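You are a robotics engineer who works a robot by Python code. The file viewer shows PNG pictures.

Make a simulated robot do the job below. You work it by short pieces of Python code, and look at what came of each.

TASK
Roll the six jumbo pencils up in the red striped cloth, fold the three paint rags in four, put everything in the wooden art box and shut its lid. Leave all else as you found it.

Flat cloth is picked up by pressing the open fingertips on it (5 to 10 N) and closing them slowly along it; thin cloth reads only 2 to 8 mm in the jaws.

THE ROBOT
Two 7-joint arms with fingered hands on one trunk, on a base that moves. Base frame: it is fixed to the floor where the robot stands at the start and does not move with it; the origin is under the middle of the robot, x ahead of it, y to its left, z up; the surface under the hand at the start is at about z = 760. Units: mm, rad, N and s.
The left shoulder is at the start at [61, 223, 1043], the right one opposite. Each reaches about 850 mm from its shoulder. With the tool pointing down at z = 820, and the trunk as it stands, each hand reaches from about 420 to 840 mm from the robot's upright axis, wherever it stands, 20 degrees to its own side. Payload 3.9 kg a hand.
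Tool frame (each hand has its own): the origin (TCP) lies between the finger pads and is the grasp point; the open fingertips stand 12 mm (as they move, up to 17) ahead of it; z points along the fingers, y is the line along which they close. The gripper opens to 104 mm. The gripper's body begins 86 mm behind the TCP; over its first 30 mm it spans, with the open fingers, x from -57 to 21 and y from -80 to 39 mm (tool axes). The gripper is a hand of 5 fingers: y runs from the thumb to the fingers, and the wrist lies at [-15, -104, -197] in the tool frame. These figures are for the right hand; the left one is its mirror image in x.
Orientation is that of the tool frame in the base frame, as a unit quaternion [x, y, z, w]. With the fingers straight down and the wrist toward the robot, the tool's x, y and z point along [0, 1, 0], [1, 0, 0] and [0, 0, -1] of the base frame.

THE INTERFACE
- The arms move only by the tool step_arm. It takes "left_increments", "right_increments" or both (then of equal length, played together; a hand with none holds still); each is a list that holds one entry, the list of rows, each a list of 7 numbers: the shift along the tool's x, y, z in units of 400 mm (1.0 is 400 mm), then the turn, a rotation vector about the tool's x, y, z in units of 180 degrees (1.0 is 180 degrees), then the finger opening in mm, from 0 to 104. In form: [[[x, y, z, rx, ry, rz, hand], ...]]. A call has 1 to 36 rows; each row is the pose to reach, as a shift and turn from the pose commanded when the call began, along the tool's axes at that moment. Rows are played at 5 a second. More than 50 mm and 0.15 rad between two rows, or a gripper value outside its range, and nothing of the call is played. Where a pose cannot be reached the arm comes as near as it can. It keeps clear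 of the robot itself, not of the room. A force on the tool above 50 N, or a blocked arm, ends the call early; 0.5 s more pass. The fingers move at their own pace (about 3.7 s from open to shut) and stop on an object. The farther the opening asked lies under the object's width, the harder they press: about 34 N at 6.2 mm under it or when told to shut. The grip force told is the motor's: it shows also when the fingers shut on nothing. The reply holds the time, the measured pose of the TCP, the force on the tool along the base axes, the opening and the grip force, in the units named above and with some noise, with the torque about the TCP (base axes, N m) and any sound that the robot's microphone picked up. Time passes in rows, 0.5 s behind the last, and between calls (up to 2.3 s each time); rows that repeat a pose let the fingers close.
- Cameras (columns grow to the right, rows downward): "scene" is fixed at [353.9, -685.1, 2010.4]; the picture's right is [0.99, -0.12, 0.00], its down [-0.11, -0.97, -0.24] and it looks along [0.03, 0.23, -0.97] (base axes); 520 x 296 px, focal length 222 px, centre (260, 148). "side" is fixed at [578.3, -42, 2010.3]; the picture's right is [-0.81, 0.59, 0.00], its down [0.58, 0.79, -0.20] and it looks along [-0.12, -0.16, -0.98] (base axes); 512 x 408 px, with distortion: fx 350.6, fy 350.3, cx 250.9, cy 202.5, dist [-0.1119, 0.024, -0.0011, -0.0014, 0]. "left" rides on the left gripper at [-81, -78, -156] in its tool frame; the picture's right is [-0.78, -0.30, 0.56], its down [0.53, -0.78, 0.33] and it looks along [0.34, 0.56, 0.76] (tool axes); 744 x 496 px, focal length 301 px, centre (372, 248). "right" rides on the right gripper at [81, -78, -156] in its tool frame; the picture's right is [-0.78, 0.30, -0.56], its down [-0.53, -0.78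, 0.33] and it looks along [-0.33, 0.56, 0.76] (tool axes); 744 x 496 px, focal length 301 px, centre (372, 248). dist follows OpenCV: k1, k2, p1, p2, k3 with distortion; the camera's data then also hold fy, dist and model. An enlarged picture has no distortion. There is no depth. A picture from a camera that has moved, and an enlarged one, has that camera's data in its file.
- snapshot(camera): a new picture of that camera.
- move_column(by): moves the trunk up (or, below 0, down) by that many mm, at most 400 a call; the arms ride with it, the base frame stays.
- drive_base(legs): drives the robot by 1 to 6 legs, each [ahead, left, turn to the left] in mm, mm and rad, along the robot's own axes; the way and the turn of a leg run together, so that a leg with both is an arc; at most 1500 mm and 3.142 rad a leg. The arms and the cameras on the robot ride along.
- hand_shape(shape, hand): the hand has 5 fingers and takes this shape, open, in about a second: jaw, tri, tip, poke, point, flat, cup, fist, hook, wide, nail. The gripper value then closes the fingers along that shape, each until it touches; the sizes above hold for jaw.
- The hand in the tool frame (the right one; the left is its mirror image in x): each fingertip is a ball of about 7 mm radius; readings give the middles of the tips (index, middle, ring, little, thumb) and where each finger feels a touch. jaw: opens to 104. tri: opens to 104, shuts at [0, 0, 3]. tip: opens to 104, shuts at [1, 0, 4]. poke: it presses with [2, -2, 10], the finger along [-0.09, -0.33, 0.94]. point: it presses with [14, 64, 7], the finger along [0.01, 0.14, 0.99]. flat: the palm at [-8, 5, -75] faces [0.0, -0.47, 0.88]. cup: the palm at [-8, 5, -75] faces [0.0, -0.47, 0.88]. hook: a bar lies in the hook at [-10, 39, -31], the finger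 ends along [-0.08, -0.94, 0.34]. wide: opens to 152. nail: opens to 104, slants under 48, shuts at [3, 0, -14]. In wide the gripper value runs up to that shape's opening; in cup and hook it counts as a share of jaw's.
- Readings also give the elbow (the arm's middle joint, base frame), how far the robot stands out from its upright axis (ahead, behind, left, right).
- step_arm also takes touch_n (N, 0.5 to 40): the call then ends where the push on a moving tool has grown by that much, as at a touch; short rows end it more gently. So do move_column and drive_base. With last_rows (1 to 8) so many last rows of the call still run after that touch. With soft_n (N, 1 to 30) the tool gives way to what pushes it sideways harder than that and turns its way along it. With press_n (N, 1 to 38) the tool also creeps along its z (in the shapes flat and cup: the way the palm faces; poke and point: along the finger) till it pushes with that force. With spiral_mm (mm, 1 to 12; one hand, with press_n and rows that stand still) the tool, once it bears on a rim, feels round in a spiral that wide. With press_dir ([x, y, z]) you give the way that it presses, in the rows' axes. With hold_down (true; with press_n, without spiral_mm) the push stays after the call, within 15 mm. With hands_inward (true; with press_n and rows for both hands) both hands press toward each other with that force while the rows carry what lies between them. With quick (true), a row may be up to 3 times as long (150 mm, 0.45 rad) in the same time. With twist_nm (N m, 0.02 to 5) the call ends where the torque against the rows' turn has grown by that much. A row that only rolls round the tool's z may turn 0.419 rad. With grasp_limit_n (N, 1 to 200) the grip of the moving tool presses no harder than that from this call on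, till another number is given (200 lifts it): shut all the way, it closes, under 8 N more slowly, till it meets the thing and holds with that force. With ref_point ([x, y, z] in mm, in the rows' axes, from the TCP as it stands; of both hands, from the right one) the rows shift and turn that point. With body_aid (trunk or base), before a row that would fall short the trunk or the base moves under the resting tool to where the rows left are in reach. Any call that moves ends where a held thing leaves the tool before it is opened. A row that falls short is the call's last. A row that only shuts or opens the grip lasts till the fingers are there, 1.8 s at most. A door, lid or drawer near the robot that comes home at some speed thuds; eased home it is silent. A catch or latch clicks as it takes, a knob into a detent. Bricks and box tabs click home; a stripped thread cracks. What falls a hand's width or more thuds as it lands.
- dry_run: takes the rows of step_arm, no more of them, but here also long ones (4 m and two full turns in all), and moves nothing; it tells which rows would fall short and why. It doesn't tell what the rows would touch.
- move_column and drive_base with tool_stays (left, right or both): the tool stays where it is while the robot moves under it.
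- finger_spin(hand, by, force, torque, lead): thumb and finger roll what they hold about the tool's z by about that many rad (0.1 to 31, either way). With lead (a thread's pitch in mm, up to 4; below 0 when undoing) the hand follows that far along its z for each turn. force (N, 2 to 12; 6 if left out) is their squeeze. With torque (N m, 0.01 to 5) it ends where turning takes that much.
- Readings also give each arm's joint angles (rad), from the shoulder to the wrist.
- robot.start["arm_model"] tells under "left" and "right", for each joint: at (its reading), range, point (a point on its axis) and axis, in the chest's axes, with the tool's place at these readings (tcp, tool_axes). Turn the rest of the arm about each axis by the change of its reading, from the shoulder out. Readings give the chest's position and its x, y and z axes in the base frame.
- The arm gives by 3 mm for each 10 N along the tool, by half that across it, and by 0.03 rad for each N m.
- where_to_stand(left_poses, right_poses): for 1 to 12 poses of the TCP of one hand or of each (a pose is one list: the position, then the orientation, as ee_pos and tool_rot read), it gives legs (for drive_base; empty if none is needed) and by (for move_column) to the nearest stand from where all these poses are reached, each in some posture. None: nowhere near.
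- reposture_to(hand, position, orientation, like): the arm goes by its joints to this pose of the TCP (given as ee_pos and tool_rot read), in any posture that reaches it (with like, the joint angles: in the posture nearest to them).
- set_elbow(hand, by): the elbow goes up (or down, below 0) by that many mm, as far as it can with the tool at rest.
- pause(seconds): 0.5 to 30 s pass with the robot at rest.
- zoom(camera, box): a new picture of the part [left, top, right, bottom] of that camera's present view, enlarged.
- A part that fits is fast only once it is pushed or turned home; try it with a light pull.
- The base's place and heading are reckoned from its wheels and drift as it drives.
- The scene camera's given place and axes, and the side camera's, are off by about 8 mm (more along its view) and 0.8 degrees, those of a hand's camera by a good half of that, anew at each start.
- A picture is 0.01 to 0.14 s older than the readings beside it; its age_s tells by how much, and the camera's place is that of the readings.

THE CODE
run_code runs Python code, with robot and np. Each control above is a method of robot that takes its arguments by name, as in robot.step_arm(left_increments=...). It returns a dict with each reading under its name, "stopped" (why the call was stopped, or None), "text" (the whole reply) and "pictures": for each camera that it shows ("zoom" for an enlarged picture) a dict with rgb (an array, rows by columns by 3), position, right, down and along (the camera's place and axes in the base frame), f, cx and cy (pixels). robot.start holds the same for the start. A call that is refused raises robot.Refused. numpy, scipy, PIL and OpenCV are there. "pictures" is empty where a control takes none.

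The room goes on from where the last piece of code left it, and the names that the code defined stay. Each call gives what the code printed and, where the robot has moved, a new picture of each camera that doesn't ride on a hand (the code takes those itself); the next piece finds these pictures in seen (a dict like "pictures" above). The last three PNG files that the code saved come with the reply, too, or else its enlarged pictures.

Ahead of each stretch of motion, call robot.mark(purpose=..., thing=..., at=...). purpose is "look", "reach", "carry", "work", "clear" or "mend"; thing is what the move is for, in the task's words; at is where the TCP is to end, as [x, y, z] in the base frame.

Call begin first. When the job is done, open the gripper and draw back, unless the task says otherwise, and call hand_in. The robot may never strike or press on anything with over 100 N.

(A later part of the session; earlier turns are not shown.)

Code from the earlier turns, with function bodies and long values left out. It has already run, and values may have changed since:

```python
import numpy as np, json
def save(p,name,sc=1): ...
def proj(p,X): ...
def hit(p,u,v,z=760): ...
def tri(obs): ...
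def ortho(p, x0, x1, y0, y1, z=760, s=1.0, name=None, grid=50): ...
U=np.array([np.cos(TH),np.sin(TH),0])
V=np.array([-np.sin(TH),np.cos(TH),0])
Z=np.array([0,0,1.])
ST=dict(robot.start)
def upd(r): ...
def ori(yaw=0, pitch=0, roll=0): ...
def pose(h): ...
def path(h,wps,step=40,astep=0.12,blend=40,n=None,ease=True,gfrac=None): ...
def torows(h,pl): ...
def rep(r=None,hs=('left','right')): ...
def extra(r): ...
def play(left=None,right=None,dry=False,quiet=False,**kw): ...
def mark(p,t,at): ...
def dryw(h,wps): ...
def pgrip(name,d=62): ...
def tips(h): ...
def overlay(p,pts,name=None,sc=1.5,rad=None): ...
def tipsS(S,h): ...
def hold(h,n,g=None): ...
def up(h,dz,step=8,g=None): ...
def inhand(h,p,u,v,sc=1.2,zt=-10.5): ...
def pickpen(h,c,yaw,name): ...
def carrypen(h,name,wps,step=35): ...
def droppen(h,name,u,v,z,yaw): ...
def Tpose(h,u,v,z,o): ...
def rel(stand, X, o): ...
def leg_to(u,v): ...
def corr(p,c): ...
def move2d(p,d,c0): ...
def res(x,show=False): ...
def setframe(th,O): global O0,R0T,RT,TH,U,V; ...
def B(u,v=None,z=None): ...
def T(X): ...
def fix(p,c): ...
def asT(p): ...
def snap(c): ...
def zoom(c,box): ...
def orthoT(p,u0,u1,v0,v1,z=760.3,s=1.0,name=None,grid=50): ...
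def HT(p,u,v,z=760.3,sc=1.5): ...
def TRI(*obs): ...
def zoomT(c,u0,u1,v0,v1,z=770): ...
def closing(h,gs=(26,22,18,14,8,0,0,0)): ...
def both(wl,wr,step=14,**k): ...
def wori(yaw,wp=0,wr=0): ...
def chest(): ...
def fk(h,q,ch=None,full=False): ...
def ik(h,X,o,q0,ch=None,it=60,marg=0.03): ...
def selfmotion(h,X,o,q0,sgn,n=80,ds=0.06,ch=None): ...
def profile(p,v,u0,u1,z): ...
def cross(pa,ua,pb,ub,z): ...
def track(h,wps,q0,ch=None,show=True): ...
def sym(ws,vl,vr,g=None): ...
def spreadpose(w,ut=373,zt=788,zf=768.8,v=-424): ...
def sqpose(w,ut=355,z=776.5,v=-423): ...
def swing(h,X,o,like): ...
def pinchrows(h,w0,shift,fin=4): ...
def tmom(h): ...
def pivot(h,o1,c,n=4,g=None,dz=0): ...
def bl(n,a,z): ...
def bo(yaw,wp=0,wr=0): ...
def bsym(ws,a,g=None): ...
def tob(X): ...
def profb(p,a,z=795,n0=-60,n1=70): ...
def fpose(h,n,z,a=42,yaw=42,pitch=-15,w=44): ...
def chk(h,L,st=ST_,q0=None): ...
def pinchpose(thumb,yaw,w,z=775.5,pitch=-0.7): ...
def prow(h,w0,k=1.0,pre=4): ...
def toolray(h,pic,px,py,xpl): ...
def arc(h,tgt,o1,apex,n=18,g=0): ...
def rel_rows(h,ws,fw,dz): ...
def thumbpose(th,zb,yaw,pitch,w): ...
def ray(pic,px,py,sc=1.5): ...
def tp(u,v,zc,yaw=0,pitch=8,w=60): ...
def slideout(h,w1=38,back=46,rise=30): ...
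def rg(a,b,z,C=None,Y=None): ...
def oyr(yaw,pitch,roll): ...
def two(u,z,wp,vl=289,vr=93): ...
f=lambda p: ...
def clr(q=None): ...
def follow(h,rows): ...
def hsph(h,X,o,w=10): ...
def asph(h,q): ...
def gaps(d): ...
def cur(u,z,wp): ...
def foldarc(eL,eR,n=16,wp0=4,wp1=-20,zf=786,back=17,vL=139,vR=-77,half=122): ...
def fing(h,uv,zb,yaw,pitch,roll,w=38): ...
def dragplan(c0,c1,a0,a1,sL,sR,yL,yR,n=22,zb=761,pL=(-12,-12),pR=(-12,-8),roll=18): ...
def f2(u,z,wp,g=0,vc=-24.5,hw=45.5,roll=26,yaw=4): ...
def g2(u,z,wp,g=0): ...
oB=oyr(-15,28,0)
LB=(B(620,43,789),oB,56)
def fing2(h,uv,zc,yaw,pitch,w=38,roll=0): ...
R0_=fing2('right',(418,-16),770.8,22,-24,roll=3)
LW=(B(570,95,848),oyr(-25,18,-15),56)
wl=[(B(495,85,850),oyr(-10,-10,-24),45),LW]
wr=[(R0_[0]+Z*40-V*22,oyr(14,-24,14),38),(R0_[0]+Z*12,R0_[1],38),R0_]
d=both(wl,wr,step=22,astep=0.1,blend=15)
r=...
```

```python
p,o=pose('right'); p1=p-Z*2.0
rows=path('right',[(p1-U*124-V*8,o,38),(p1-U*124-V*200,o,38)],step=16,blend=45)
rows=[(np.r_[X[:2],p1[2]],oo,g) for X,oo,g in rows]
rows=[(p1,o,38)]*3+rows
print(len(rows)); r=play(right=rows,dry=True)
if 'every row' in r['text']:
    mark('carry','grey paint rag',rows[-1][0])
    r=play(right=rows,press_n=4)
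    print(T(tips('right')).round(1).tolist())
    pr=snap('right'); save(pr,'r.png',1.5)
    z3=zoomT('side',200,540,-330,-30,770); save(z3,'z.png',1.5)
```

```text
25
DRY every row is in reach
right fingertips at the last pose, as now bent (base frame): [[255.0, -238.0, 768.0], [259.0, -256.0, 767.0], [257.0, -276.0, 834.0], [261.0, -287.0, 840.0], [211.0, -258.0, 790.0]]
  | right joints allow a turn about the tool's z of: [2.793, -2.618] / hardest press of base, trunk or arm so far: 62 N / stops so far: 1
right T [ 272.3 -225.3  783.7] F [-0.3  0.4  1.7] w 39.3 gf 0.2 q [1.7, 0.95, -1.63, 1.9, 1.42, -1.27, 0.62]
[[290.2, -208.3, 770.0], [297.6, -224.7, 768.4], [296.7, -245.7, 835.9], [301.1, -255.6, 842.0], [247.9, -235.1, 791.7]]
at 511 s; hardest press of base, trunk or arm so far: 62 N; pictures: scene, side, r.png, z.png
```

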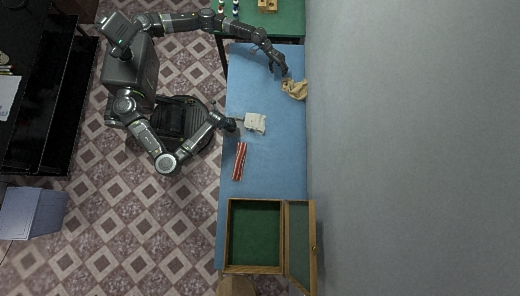

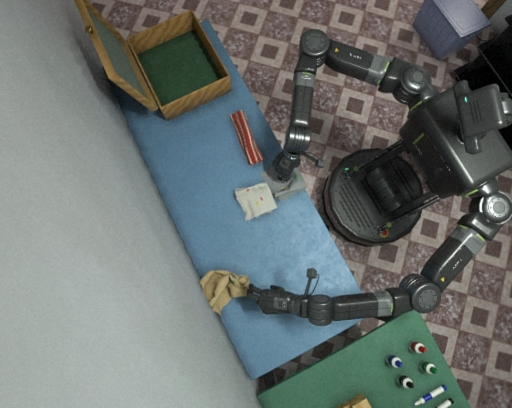

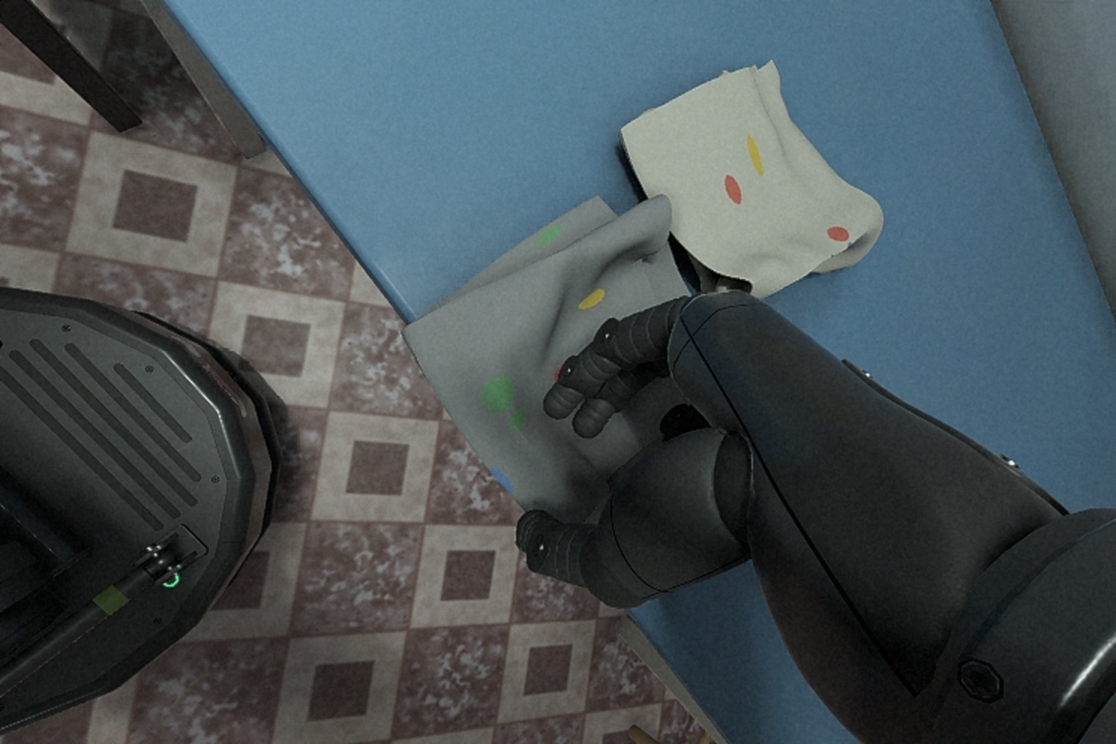

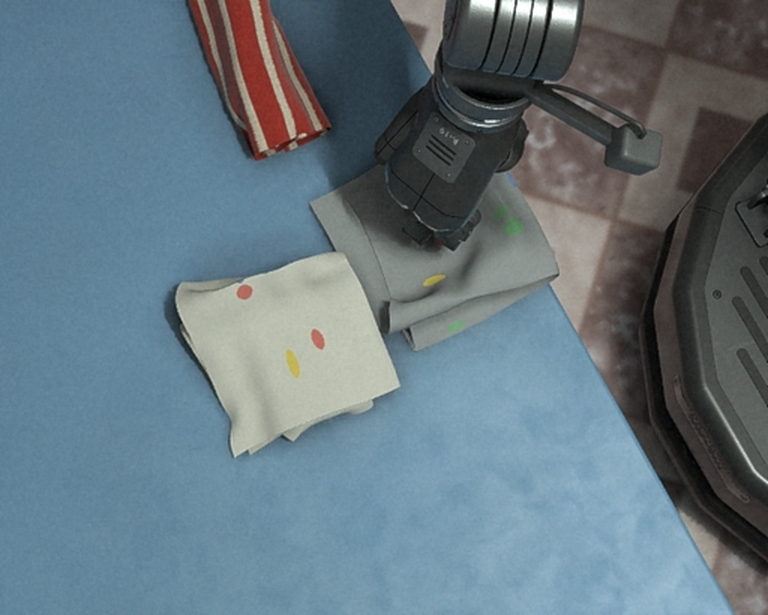

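```python
p,o=pose('right')
wr=[(p+Z*30,o,38),(p+Z*85+U*30,oyr(20,-12,20),45)]
wl=[(B(603,52,826),oB,56),LB]
d=both(wl,wr,step=16,astep=0.1,blend=20); print(gaps(d))
r=play(**d,dry=True)
if 'every row' in r['text'] and min(gaps(d))>20:
    mark('reach','beige paint rag',d['left'][-1][0])
    r=play(**d)
    print(T(tips('left')).round(1).tolist())
    pl=snap('left'); pr=snap('right'); save(pl,'l.png',1.5); save(pr,'r.png',1.5)
    z3=zoomT('side',200,540,-330,-30,770); save(z3,'z.png',1.5)
```

```text
[277, 259, 244, 226, 200, 192, 190, 190, 190]
DRY every row is in reach
left fingertips at the last pose, as now bent (base frame): [[645.0, -59.0, 801.0], [653.0, -43.0, 801.0], [599.0, -3.0, 834.0], [600.0, 9.0, 840.0], [591.0, -26.0, 769.0]]
right fingertips at the last pose, as now bent (base frame): [[290.0, -242.0, 861.0], [292.0, -258.0, 855.0], [277.0, -297.0, 911.0], [278.0, -310.0, 915.0], [239.0, -261.0, 871.0]]
  | left_touch: [-, -, -, -, [-4.8, -40.0, 12.8]] / left joints allow a turn about the tool's z of: [0.0, -1.047] / right joints allow a turn about the tool's z of: [2.967, -2.094] / hardest press of base, trunk or arm so far: 62 N / stops so far: 1
left T [620.   42.8 788.8] F [-1.8  0.3  0.6] w 55.2 gf 0.0 q [1.46, 0.19, -1.37, 0.76, 0.59, -0.43, 0.76]
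right T [ 302.4 -224.2  867.2] F [-1.1 -0.9 -0.5] w 44.3 gf 0.0 q [1.71, 1.08, -1.45, 1.86, 1.66, -1.13, 0.56]
[[648.9, 25.6, 800.3], [654.4, 42.7, 801.5], [596.3, 73.4, 834.8], [594.7, 86.6, 840.1], [591.1, 51.0, 769.0]]
at 514 s; hardest press of base, trunk or arm so far: 62 N; pictures: scene, side, l.png, r.png, z.png
```

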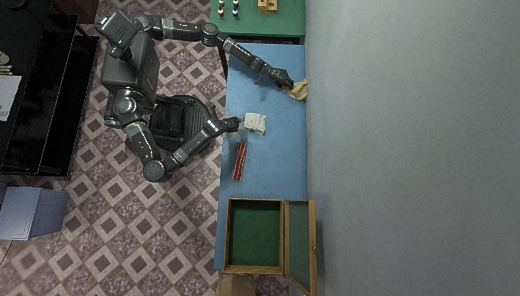

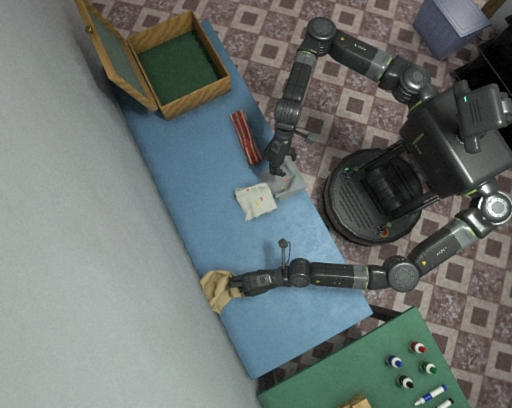

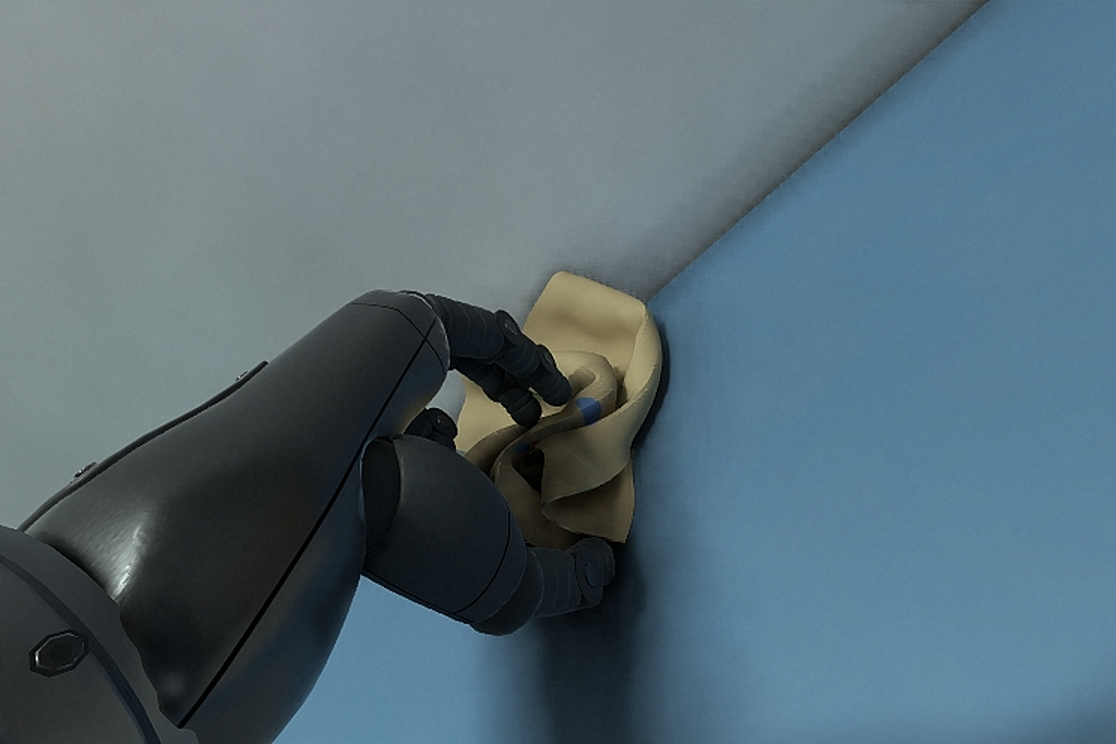

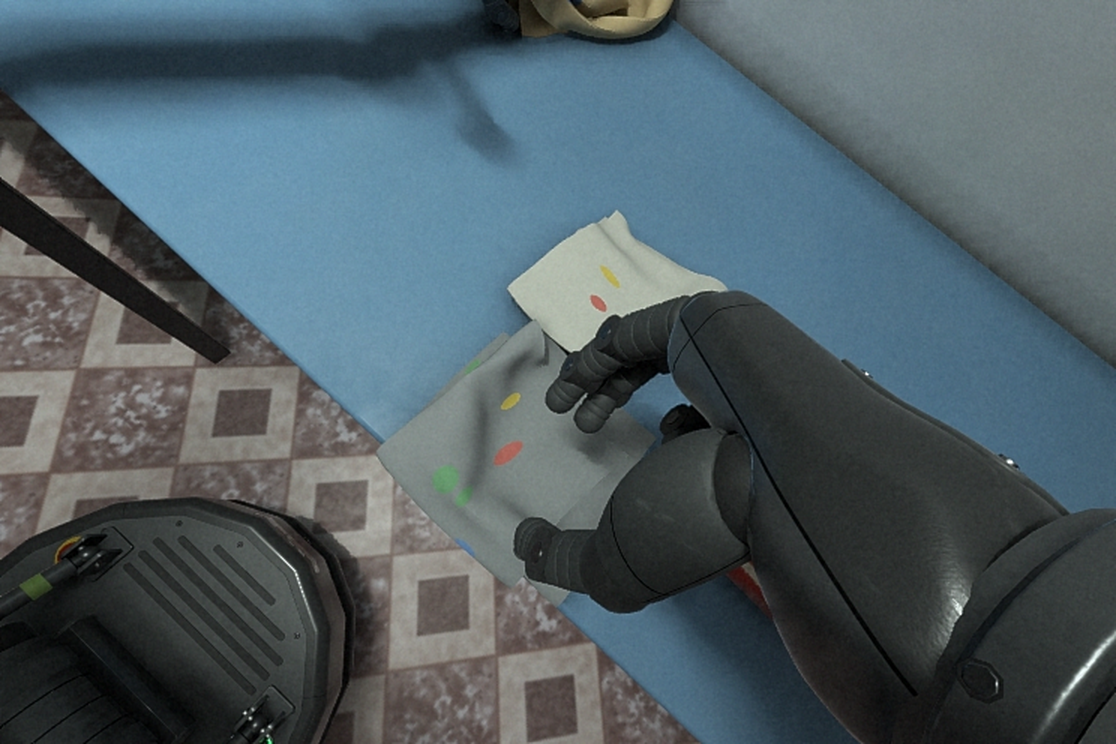

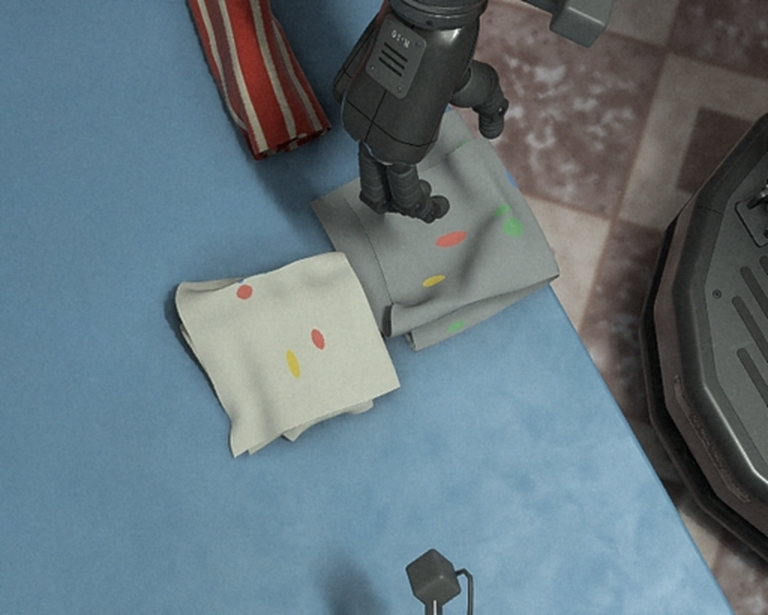

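```python
p,o=pose('left')
ws=[50,44.5,39,33.5,28,22.5,17,11.5,6,0,0,0]
rows=[(p-Z*min(12,(56-w)*0.235),o,w) for w in ws]
mark('reach','beige paint rag',rows[-1][0])
r=play(left=rows,grasp_limit_n=15)
pl=snap('left'); save(pl,'l.png',1.5)
```

```text
| left joints allow a turn about the tool's z of: [0.0, -1.047] / hardest press of base, trunk or arm so far: 62 N / stops so far: 1
left T [620.2  42.9 776.9] F [-1.5  0.1  1.7] w 11.5 gf 14.5 q [1.44, 0.17, -1.37, 0.73, 0.57, -0.41, 0.76]
at 517 s; hardest press of base, trunk or arm so far: 62 N; pictures: scene, side, l.png
```

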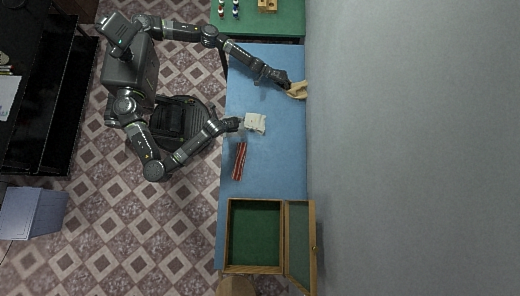

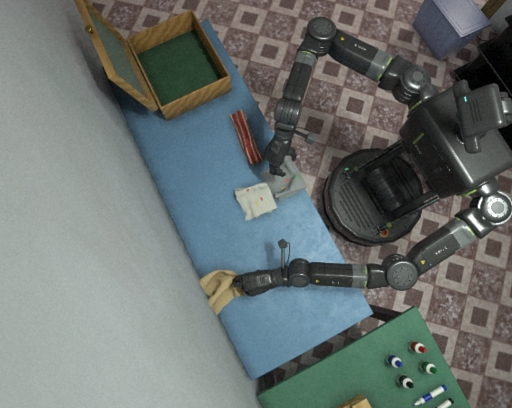

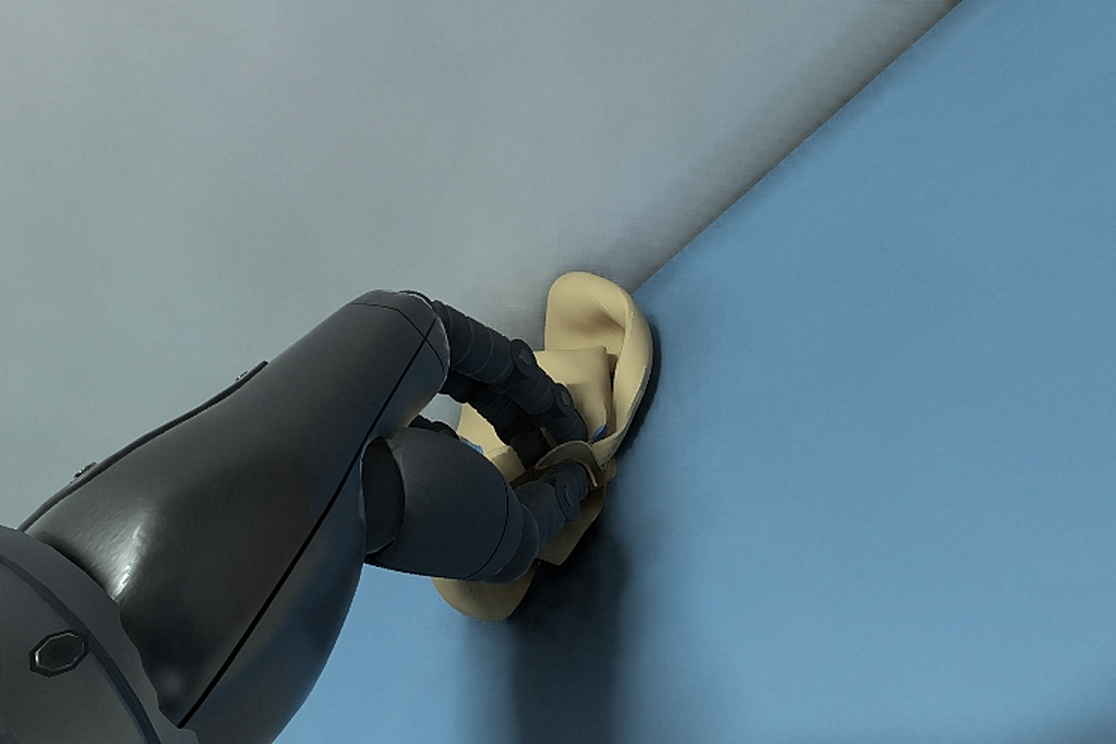

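```python
p,o=pose('left'); pR,oR=pose('right')
wl=[(p+Z*50-U*12,o,0),(B(520,40,980),oyr(-18,28,0),0),(B(440,35,1140),oyr(-22,28,0),0)]
wr=[(B(350,-190,900),oyr(10,0,50),50),(B(410,-130,905),oyr(0,0,80),55)]
d=both(wl,wr,step=22,astep=0.1,blend=40); print(len(d['left']),gaps(d),min(clr(q) for q in follow('left',d['left'])))
r=play(**d,dry=True)
if 'every row' in r['text'] and min(gaps(d))>20:
    mark('work','beige paint rag',d['left'][-1][0])
    r=play(**d)
    pl=snap('left'); pr=snap('right'); save(pl,'l.png',1.5); save(pr,'r.png',1.5)
    z3=zoomT('scene',300,560,-120,160,980); save(z3,'z.png',1.5)
```

```text
21 [188, 184, 181, 180, 180, 181, 184, 189, 196, 203, 212, 222, 225, 223, 222, 223, 227, 233, 241, 249, 253] 150
DRY every row is in reach
left fingertips at the last pose, as now bent (base frame): [[445.0, -33.0, 1143.0], [453.0, -17.0, 1142.0], [422.0, 20.0, 1194.0], [425.0, 32.0, 1198.0], [434.0, -18.0, 1137.0]]
right fingertips at the last pose, as now bent (base frame): [[416.0, -178.0, 914.0], [415.0, -181.0, 897.0], [371.0, -236.0, 891.0], [367.0, -244.0, 881.0], [357.0, -171.0, 905.0]]
  | left joints allow a turn about the tool's z of: [1.745, -2.269] / right joints allow a turn about the tool's z of: [2.443, -1.92] / hardest press of base, trunk or arm so far: 62 N / stops so far: 1
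left T [ 439.8   35.7 1139.5] F [-1.5  0.2 -0.9] w 7.6 gf 15.2 q [1.97, 0.52, -1.17, 1.59, 1.04, -1.21, 0.74]
right T [ 410.3 -129.6  905.5] F [-1.4 -3.6  0.8] w 54.2 gf 0.1 q [1.13, 0.92, -1.08, 1.64, 2.34, -0.32, 0.32]
at 523 s; hardest press of base, trunk or arm so far: 62 N; pictures: scene, side, l.png, r.png, z.png
```

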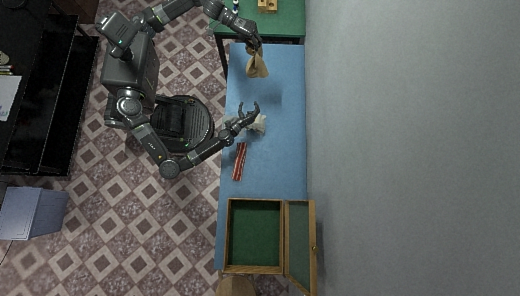

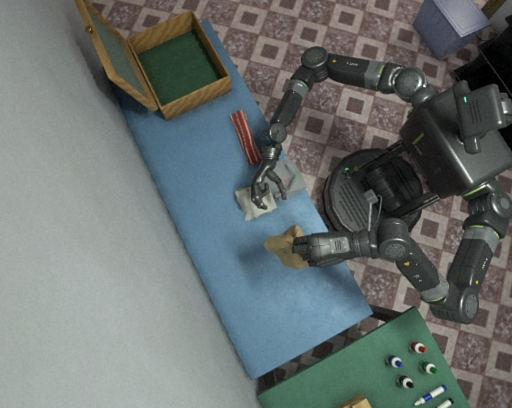

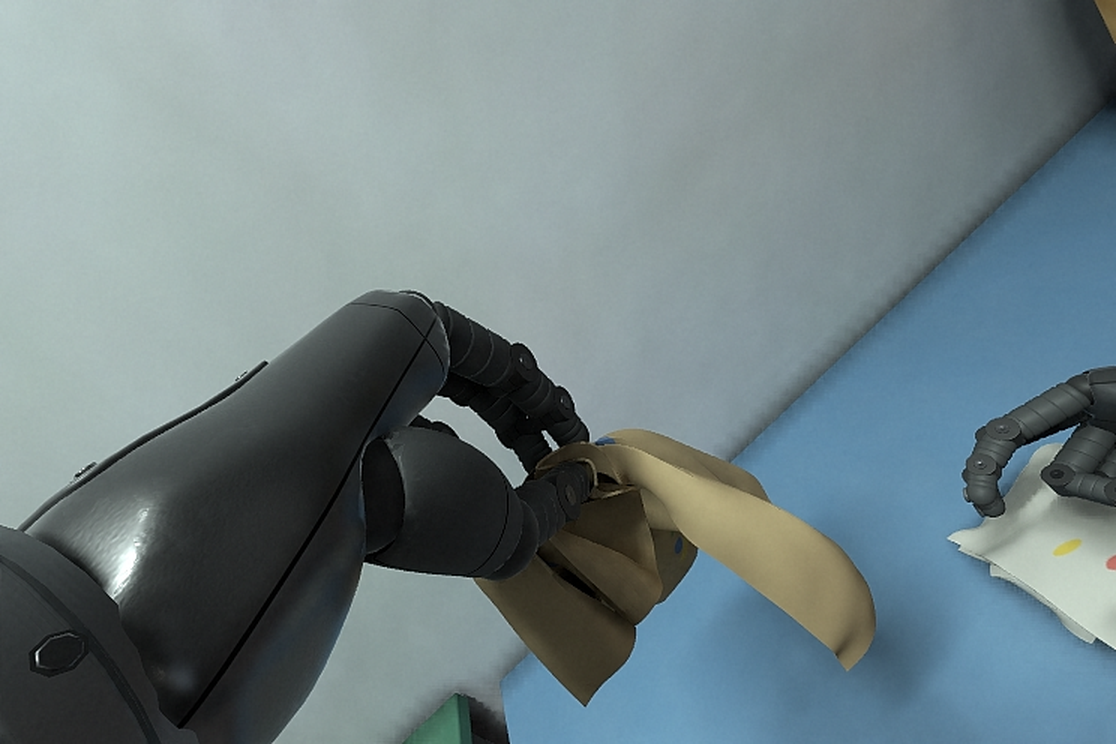

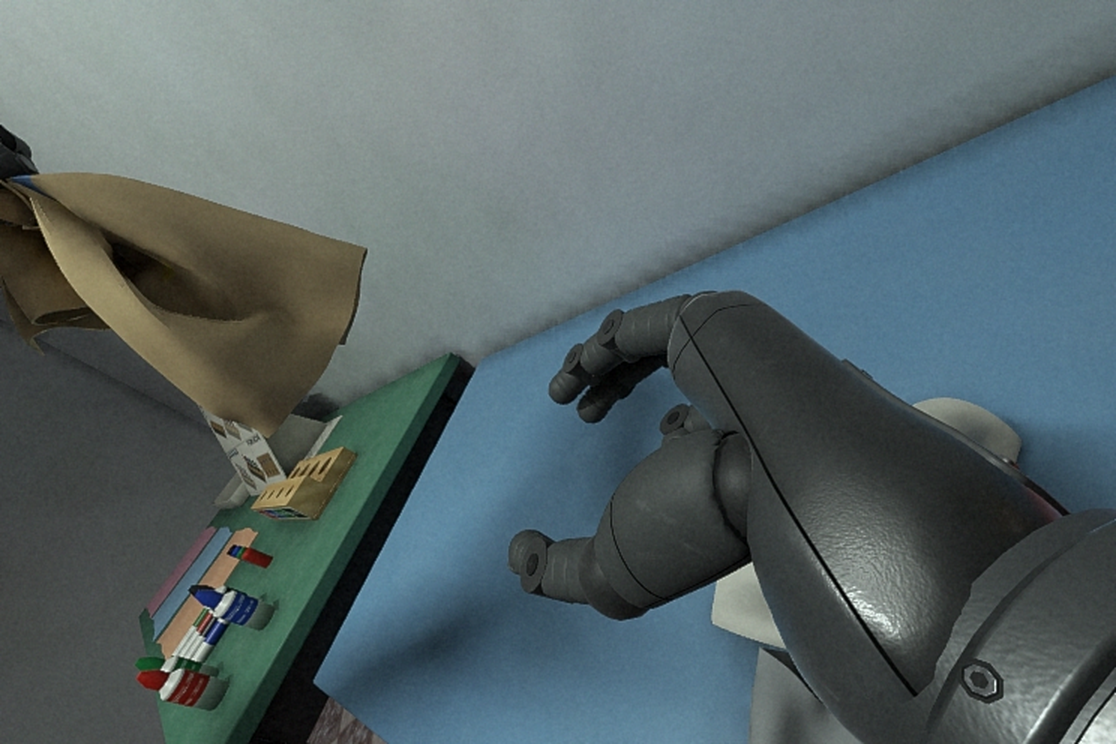

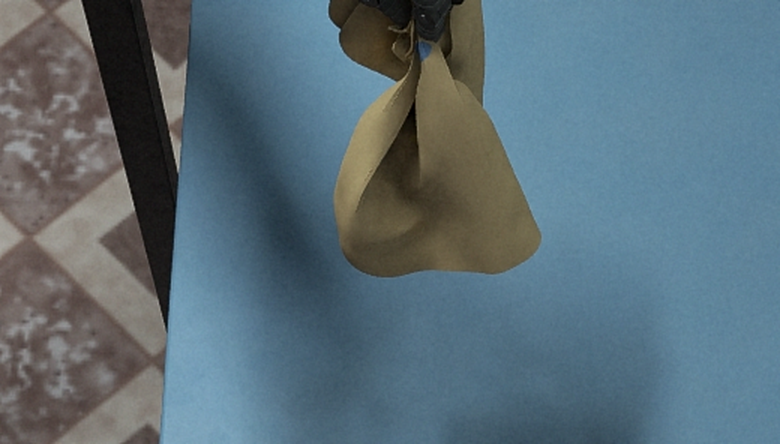

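```python
za=zoom('left',[300,260,630,480]); zb=zoom('right',[0,100,300,300]); save(za,'l.png',1.5); save(zb,'r.png',1.5)
z4=zoomT('side',350,560,-80,130,1000); save(z4,'z.png',1.5)
print(TRI((pl,848,671,1.5),(pr,268,438,1.5)))
```

```text
(array([395.3,   7.6, 984.7]), [0.22360291793752218, 0.22360291793746082])
at 523 s; hardest press of base, trunk or arm so far: 62 N; pictures: l.png, r.png, z.png
```

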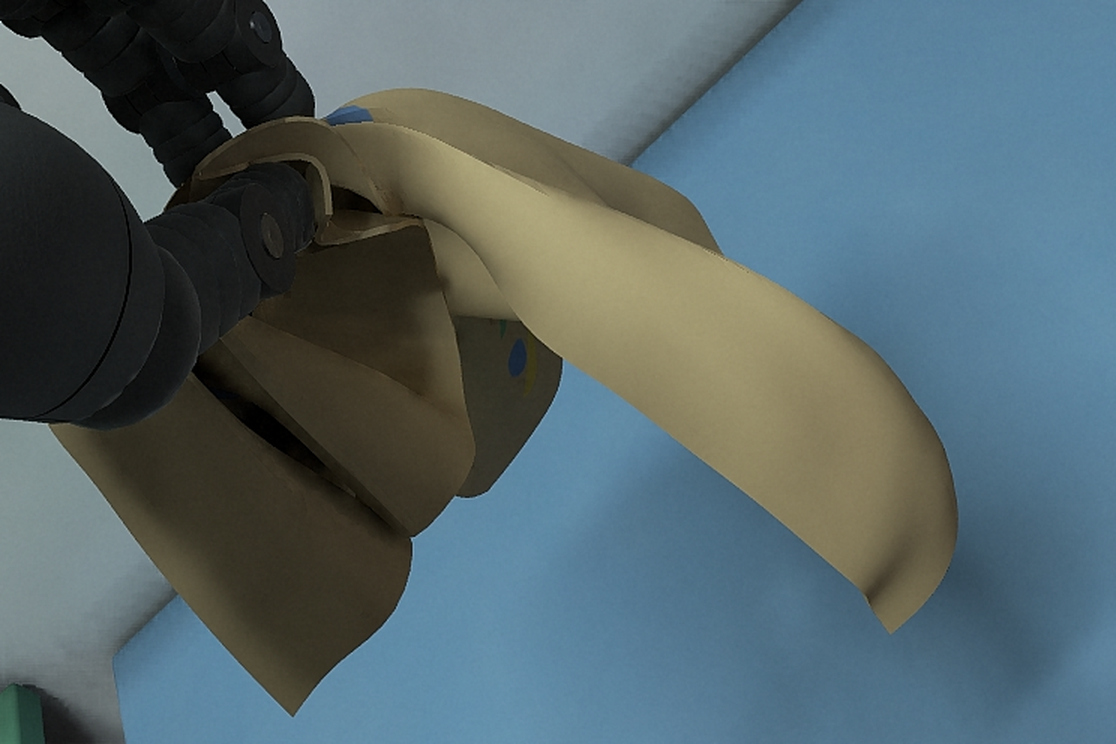

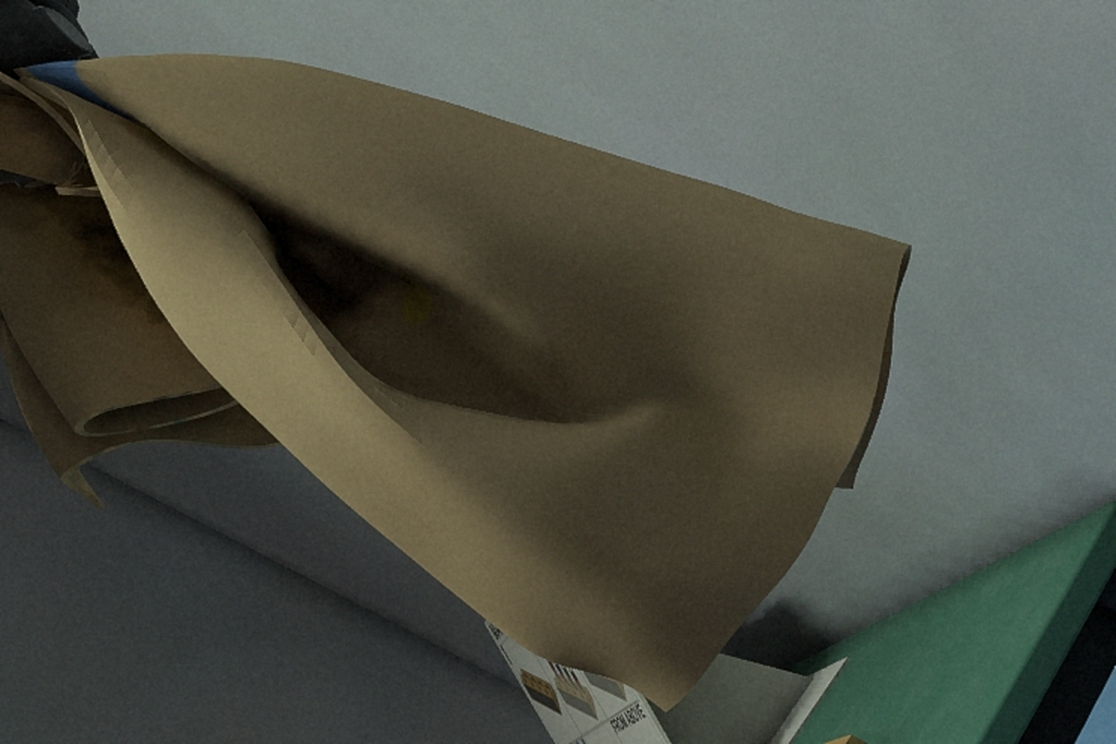

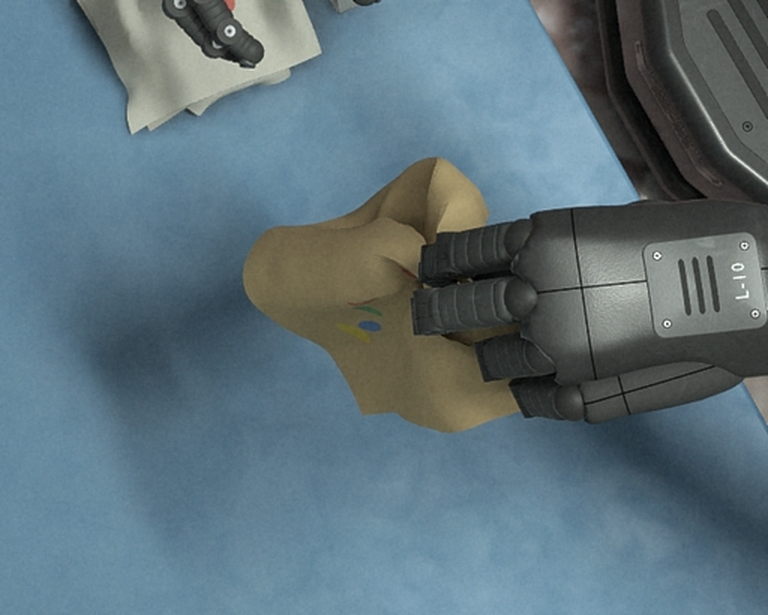

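```python
def dense(P,n=200):
    P=np.array(P,float); s=np.r_[0,np.cumsum(np.linalg.norm(np.diff(P,axis=0),axis=1))]; t=np.linspace(0,s[-1],n)
    return np.c_[np.interp(t,s,P[:,0]),np.interp(t,s,P[:,1])]
def curve3(pa,A,pb,Bc,sa=1.5,sb=1.5):
    D=dense(Bc); out=[]
    for a in A:
        res=[TRI((pa,*a,sa),(pb,*b,sb)) for b in D]; e=np.array([sum(x[1]) for x in res]); i=e.argmin()
        out.append(res[i][0]); print(a,D[i].round(),res[i][0].round(1),round(e[i],1))
    return np.array(out)
E1=curve3(za,[(892,633),(880,616),(868,598),(830,565),(780,523),(700,460),(562,355)],zb,[(668,711),(620,680),(550,660),(487,622),(350,505),(220,388),(150,295),(100,190)])
E2=curve3(za,[(910,617),(930,595),(945,572),(955,545),(957,510)],zb,[(668,711),(722,652),(800,555),(835,490),(880,390),(908,245)])
print('D',TRI((za,293,717,1.5),(zb,104,507,1.5)),'B',TRI((zb,853,488,1.5),(z4,362,414,1.5)),'fold',TRI((zb,908,245,1.5),(z4,245,272,1.5)))
```

```text
(892, 633) [665. 709.] [396.    8.2 984.9] 0.1
(880, 616) [635. 689.] [396.4   7.6 991.8] 0.1
(868, 598) [572. 666.] [ 394.4    6.9 1003.7] 0.0
(830, 565) [488. 622.] [ 394.4    7.9 1020. ] 0.2
(780, 523) [424. 568.] [ 397.8    9.2 1034.1] 0.1
(700, 460) [331. 488.] [ 403.    11.7 1054.3] 0.0
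(562, 355) [192. 351.] [ 413.1   16.4 1085. ] 0.1
(910, 617) [672. 707.] [396.    3.4 984.6] 0.2
(930, 595) [677. 701.] [396.1  -2.5 985. ] 0.1
(945, 572) [684. 693.] [396.9  -7.9 985.4] 0.2
(955, 545) [697. 679.] [399.  -13.3 985.6] 0.0
(957, 510) [717. 657.] [403.  -19.  985.7] 0.1
D (array([ 394.9,   85.1, 1090.4]), [0.14694350617529758, 0.14694350617527466]) B (array([487.5,  66.5, 975.2]), [0.8615521169506726, 0.8615521169506314]) fold (array([ 507.9,  -17.3, 1007.7]), [1.8856376951739906, 1.8856376951738505])
at 523 s; hardest press of base, trunk or arm so far: 62 N; pictures: none, as the robot has not moved
```

```python
pR,oR=pose('right'); qR0=np.array(ST['right_joint angles'])
for yaw in (0,20,35):
  for roll in (140,160,180):
    for Xt in [B(396,-5,997),B(396,-60,1060)]:
        o1=oyr(yaw,0,roll); rows=path('right',[(Xt-o1.apply([0,0,70]),o1,45),(Xt,o1,45)],step=30)
        qs=follow('right',rows); e=max(ik('right',X,o,q)[1] for (X,o,g),q in zip(rows,qs)); pts=T(fk('right',qs[-1],full=True)[2])
        print(yaw,roll,T(Xt)[2],qs[-1].round(2).tolist(),round(e),'elbow',pts[3].round(),'wrist',pts[5].round())
```

```text
0 140 997.0 [0.61, 0.03, -0.4, 1.52, 2.74, -0.41, -0.21] 0 elbow [  24. -236.  755.] wrist [ 291. -120.  836.]
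0 140 1060.0 [0.69, 0.21, -0.41, 1.68, 2.78, -0.25, -0.04] 0 elbow [  44. -296.  773.] wrist [ 291. -175.  899.]
0 160 997.0 [0.56, -0.27, -0.22, 1.36, 2.81, -0.64, -0.29] 0 elbow [   4. -143.  760.] wrist [291. -58. 806.]
0 160 1060.0 [0.6, -0.15, -0.22, 1.58, 2.81, -0.43, -0.14] 0 elbow [  19. -183.  757.] wrist [ 291. -113.  869.]
0 180 997.0 [0.55, -0.37, -0.13, 1.3, 2.83, -0.76, -0.17] 23 elbow [  -2. -114.  768.] wrist [291. -44. 797.]
0 180 1060.0 [0.58, -0.37, -0.1, 1.5, 2.83, -0.56, -0.11] 11 elbow [   5. -115.  771.] wrist [291. -72. 861.]
20 140 997.0 [0.78, 0.17, -0.53, 1.34, 2.81, -0.67, 0.07] 0 elbow [  68. -279.  787.] wrist [ 337. -149.  836.]
20 140 1060.0 [0.84, 0.31, -0.5, 1.49, 2.81, -0.58, 0.25] 0 elbow [  76. -327.  807.] wrist [ 337. -204.  899.]
20 160 997.0 [0.66, -0.1, -0.34, 1.3, 2.81, -0.73, 0.08] 0 elbow [  35. -197.  764.] wrist [316. -91. 806.]
20 160 1060.0 [0.69, 0.04, -0.33, 1.5, 2.81, -0.55, 0.25] 0 elbow [  47. -241.  768.] wrist [ 316. -146.  869.]
20 180 997.0 [0.57, -0.37, -0.18, 1.27, 2.81, -0.77, 0.11] 0 elbow [   4. -113.  771.] wrist [293. -27. 800.]
20 180 1060.0 [0.59, -0.26, -0.19, 1.51, 2.82, -0.54, 0.24] 0 elbow [  14. -147.  763.] wrist [293. -82. 863.]
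35 140 997.0 [0.92, 0.17, -0.6, 1.13, 2.81, -0.95, 0.26] 0 elbow [ 100. -281.  815.] wrist [ 376. -159.  836.]
35 140 1060.0 [0.96, 0.31, -0.55, 1.29, 2.82, -0.87, 0.42] 0 elbow [ 102. -325.  832.] wrist [ 376. -214.  899.]
35 160 997.0 [0.75, -0.02, -0.42, 1.2, 2.81, -0.87, 0.33] 0 elbow [  61. -222.  779.] wrist [ 341. -109.  806.]
35 160 1060.0 [0.78, 0.11, -0.38, 1.4, 2.82, -0.73, 0.5] 0 elbow [  68. -265.  785.] wrist [ 341. -164.  869.]
35 180 997.0 [0.61, -0.24, -0.28, 1.28, 2.82, -0.77, 0.39] 0 elbow [  18. -154.  764.] wrist [302. -53. 800.]
35 180 1060.0 [0.63, -0.11, -0.27, 1.51, 2.82, -0.57, 0.54] 0 elbow [  29. -193.  761.] wrist [ 302. -108.  863.]
at 523 s; hardest press of base, trunk or arm so far: 62 N; pictures: none, as the robot has not moved
```

```python
pL,oL=pose('left')
for dX,roll in [((0,-60,80),158),((-40,-80,80),158),((-40,-120,100),158),((0,-120,100),158)]:
    dd=U*dX[0]+V*dX[1]+Z*dX[2]; Xt=B(396,-3,998)+dd; o1=oyr(0,0,roll)
    d=both([(pL+dd,oL,0)],[(Xt-o1.apply([0,0,95])-V*30,oyr(0,0,roll-25),45),(Xt-o1.apply([0,0,50]),o1,45),(Xt,o1,45)],step=30,blend=20)
    qs=follow('right',d['right']); pts=T(fk('right',qs[-1],full=True)[2])
    print(dX,min(gaps(d)),qs[-1].round(2).tolist(),'elbow',pts[3].round(),'wrist',pts[5].round(),'minwrist z',min(fk('right',q,full=True)[2][5][2] for q in qs).round())
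    print(robot.dry_run(**{k+'_increments':[torows(k,v)] for k,v in d.items()})['text'].split('\n')[0])
```

```text
(0, -60, 80) 115 [0.63, -0.1, -0.25, 1.62, 2.82, -0.35, -0.13] elbow [  28. -199.  760.] wrist [ 291. -123.  889.] minwrist z 840.0
every row is in reach
(-40, -80, 80) 115 [0.52, -0.03, -0.26, 1.8, 2.82, -0.29, -0.09] elbow [  -3. -219.  743.] wrist [ 251. -143.  889.] minwrist z 840.0
every row is in reach
(-40, -120, 100) 115 [0.55, 0.07, -0.22, 1.86, 2.82, -0.24, 0.03] elbow [   6. -253.  747.] wrist [ 251. -183.  909.] minwrist z 860.0
every row is in reach
(0, -120, 100) 115 [0.65, 0.05, -0.21, 1.7, 2.82, -0.3, 0.03] elbow [  35. -247.  761.] wrist [ 291. -183.  909.] minwrist z 860.0
every row is in reach
at 523 s; hardest press of base, trunk or arm so far: 62 N; pictures: scene, side
```

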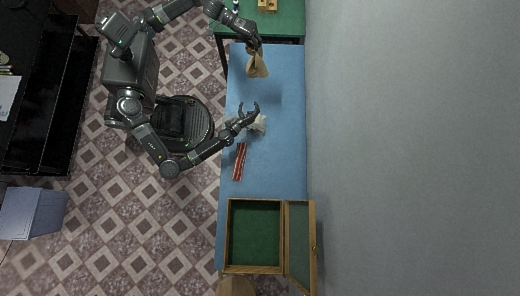

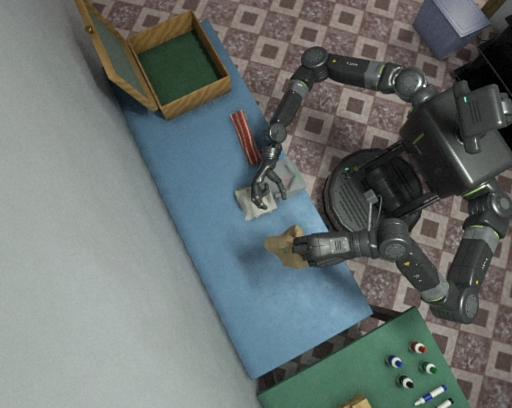

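```python
dd=U*-25+V*-110+Z*118; Xt=B(396,-3,998)+dd; o1=oyr(0,0,158)
d=both([(pL+dd,oL,0)],[(Xt-o1.apply([0,0,85])-V*15,oyr(0,0,128),45),(Xt-o1.apply([0,0,48]),o1,45)],step=25,astep=0.1,blend=20)
qs=follow('right',d['right'])
def lowest(h,qs,umin=225):
    out=[]
    for q in qs:
        pts=T(fk(h,q,full=True)[2]); S=np.array([pts[3]+t*(pts[5]-pts[3]) for t in np.linspace(0,1,15)])
        out.append(round(min(np.hypot(max(0,umin-s[0]),max(0,s[2]-790))-52 for s in S)))
    return out
print(len(qs),min(gaps(d)),lowest('right',qs),min(clr(q) for q in follow('left',d['left'])))
r=play(**d,dry=True)
if 'every row' in r['text']:
    mark('reach','beige paint rag',d['right'][-1][0])
    r=play(**d)
    pl=snap('left'); pr=snap('right'); save(pl,'l.png',1.5); save(pr,'r.png',1.5)
```

```text
16 162 [79, 73, 66, 60, 55, 50, 46, 43, 41, 36, 28, 21, 16, 13, 12, 11] 219
DRY every row is in reach
left fingertips at the last pose, as now bent (base frame): [[404.0, -138.0, 1259.0], [411.0, -121.0, 1259.0], [381.0, -85.0, 1313.0], [384.0, -73.0, 1317.0], [393.0, -124.0, 1254.0]]
right fingertips at the last pose, as now bent (base frame): [[380.0, -186.0, 1079.0], [382.0, -170.0, 1073.0], [341.0, -171.0, 1012.0], [340.0, -163.0, 1001.0], [313.0, -168.0, 1075.0]]
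  | left joints allow a turn about the tool's z of: [1.222, -1.047] / right joints allow a turn about the tool's z of: [2.618, -0.175] / hardest press of base, trunk or arm so far: 62 N / stops so far: 1
left T [ 414.5  -74.1 1257.6] F [-1.1  0.  -0.7] w 7.6 gf 14.7 q [2.23, 0.13, -1.13, 1.17, 1.1, -1.34, 0.7]
right T [ 371.2 -130.1 1071.8] F [ 1.2 -4.9  0. ] w 45.1 gf 0.1 q [0.53, -0.03, -0.12, 1.78, 2.51, -0.37, 0.27]
at 527 s; hardest press of base, trunk or arm so far: 62 N; pictures: scene, side, l.png, r.png
```

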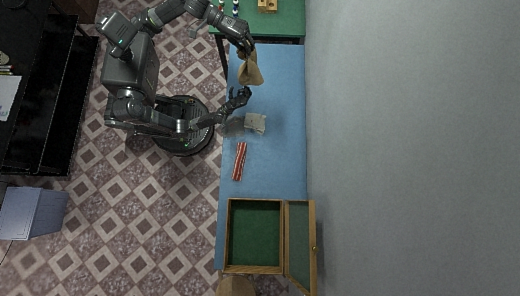

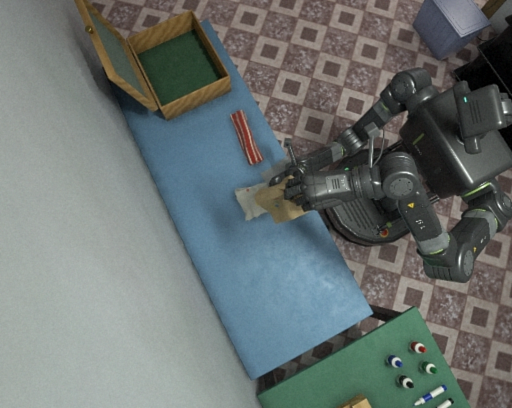

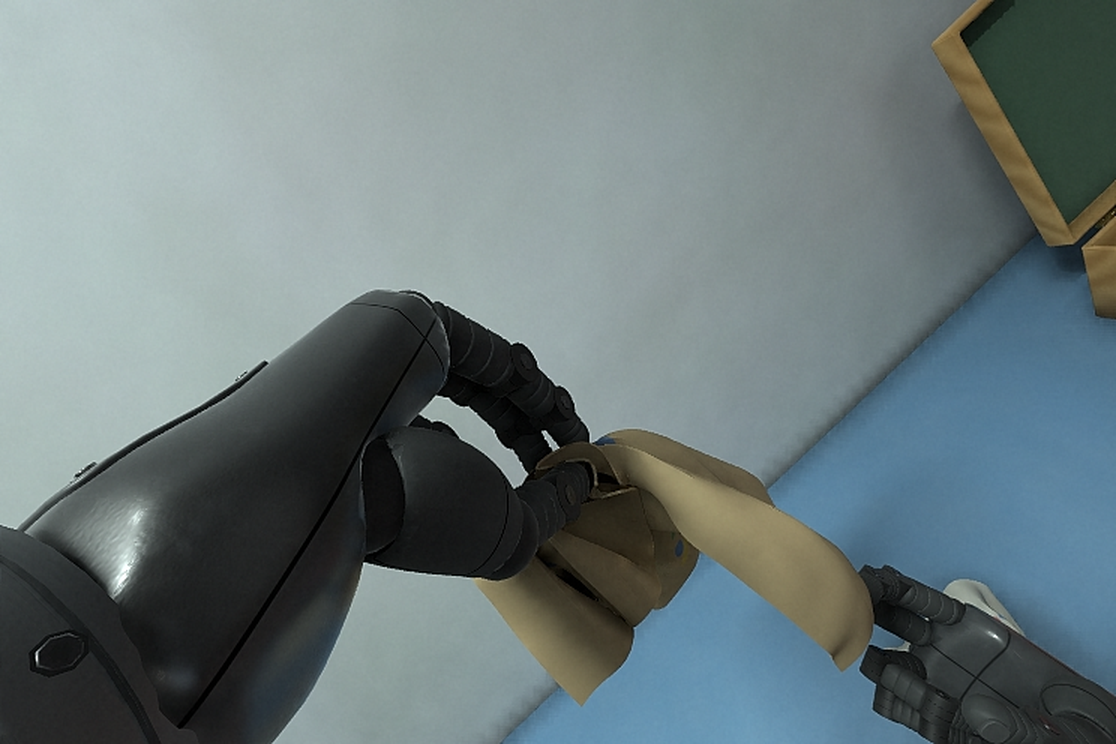

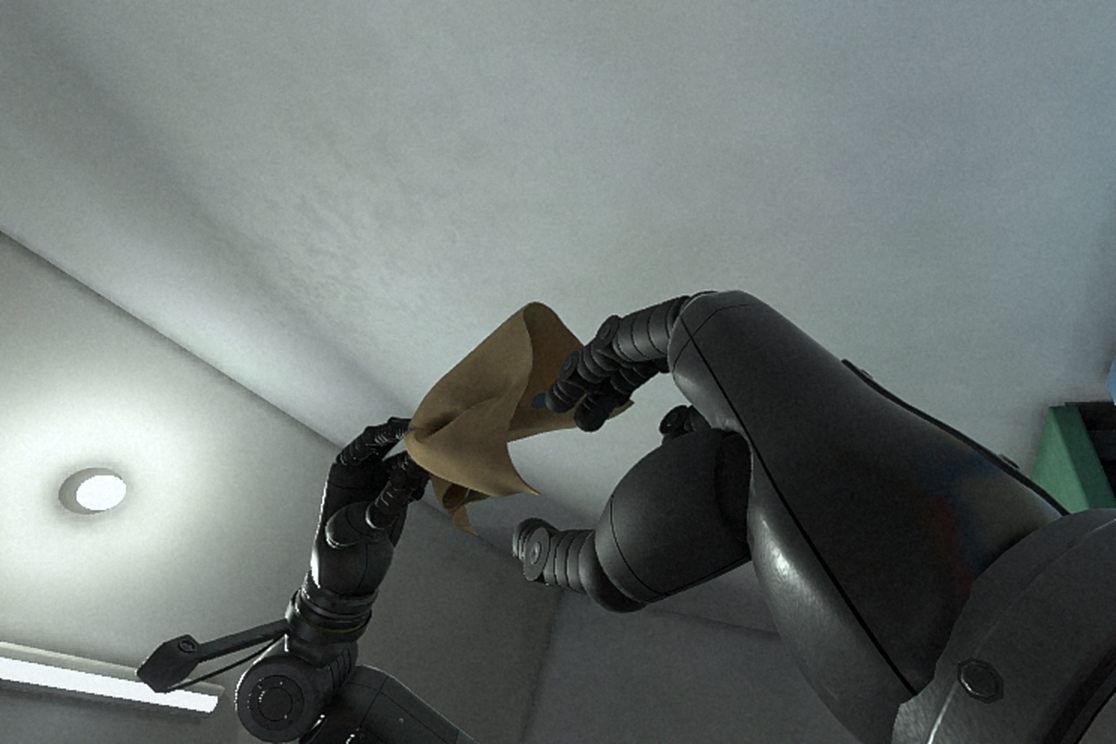

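```python
C_,e=TRI((pl,843,672,1.5),(pr,540,494,1.5)); print(C_,e)
p,o=pose('right'); print(o.inv().apply(B(*C_)-p).round(1))
zb=zoom('right',[255,190,465,400]); save(zb,'r.png',1.5)
za=zoom('left',[480,350,660,490]); save(za,'l.png',1.5)
```

```text
[ 371.5 -100.2 1101. ] [0.6345291404170953, 0.6345291404171622]
[-16.7   0.2  38.4]
at 527 s; hardest press of base, trunk or arm so far: 62 N; pictures: r.png, l.png
```

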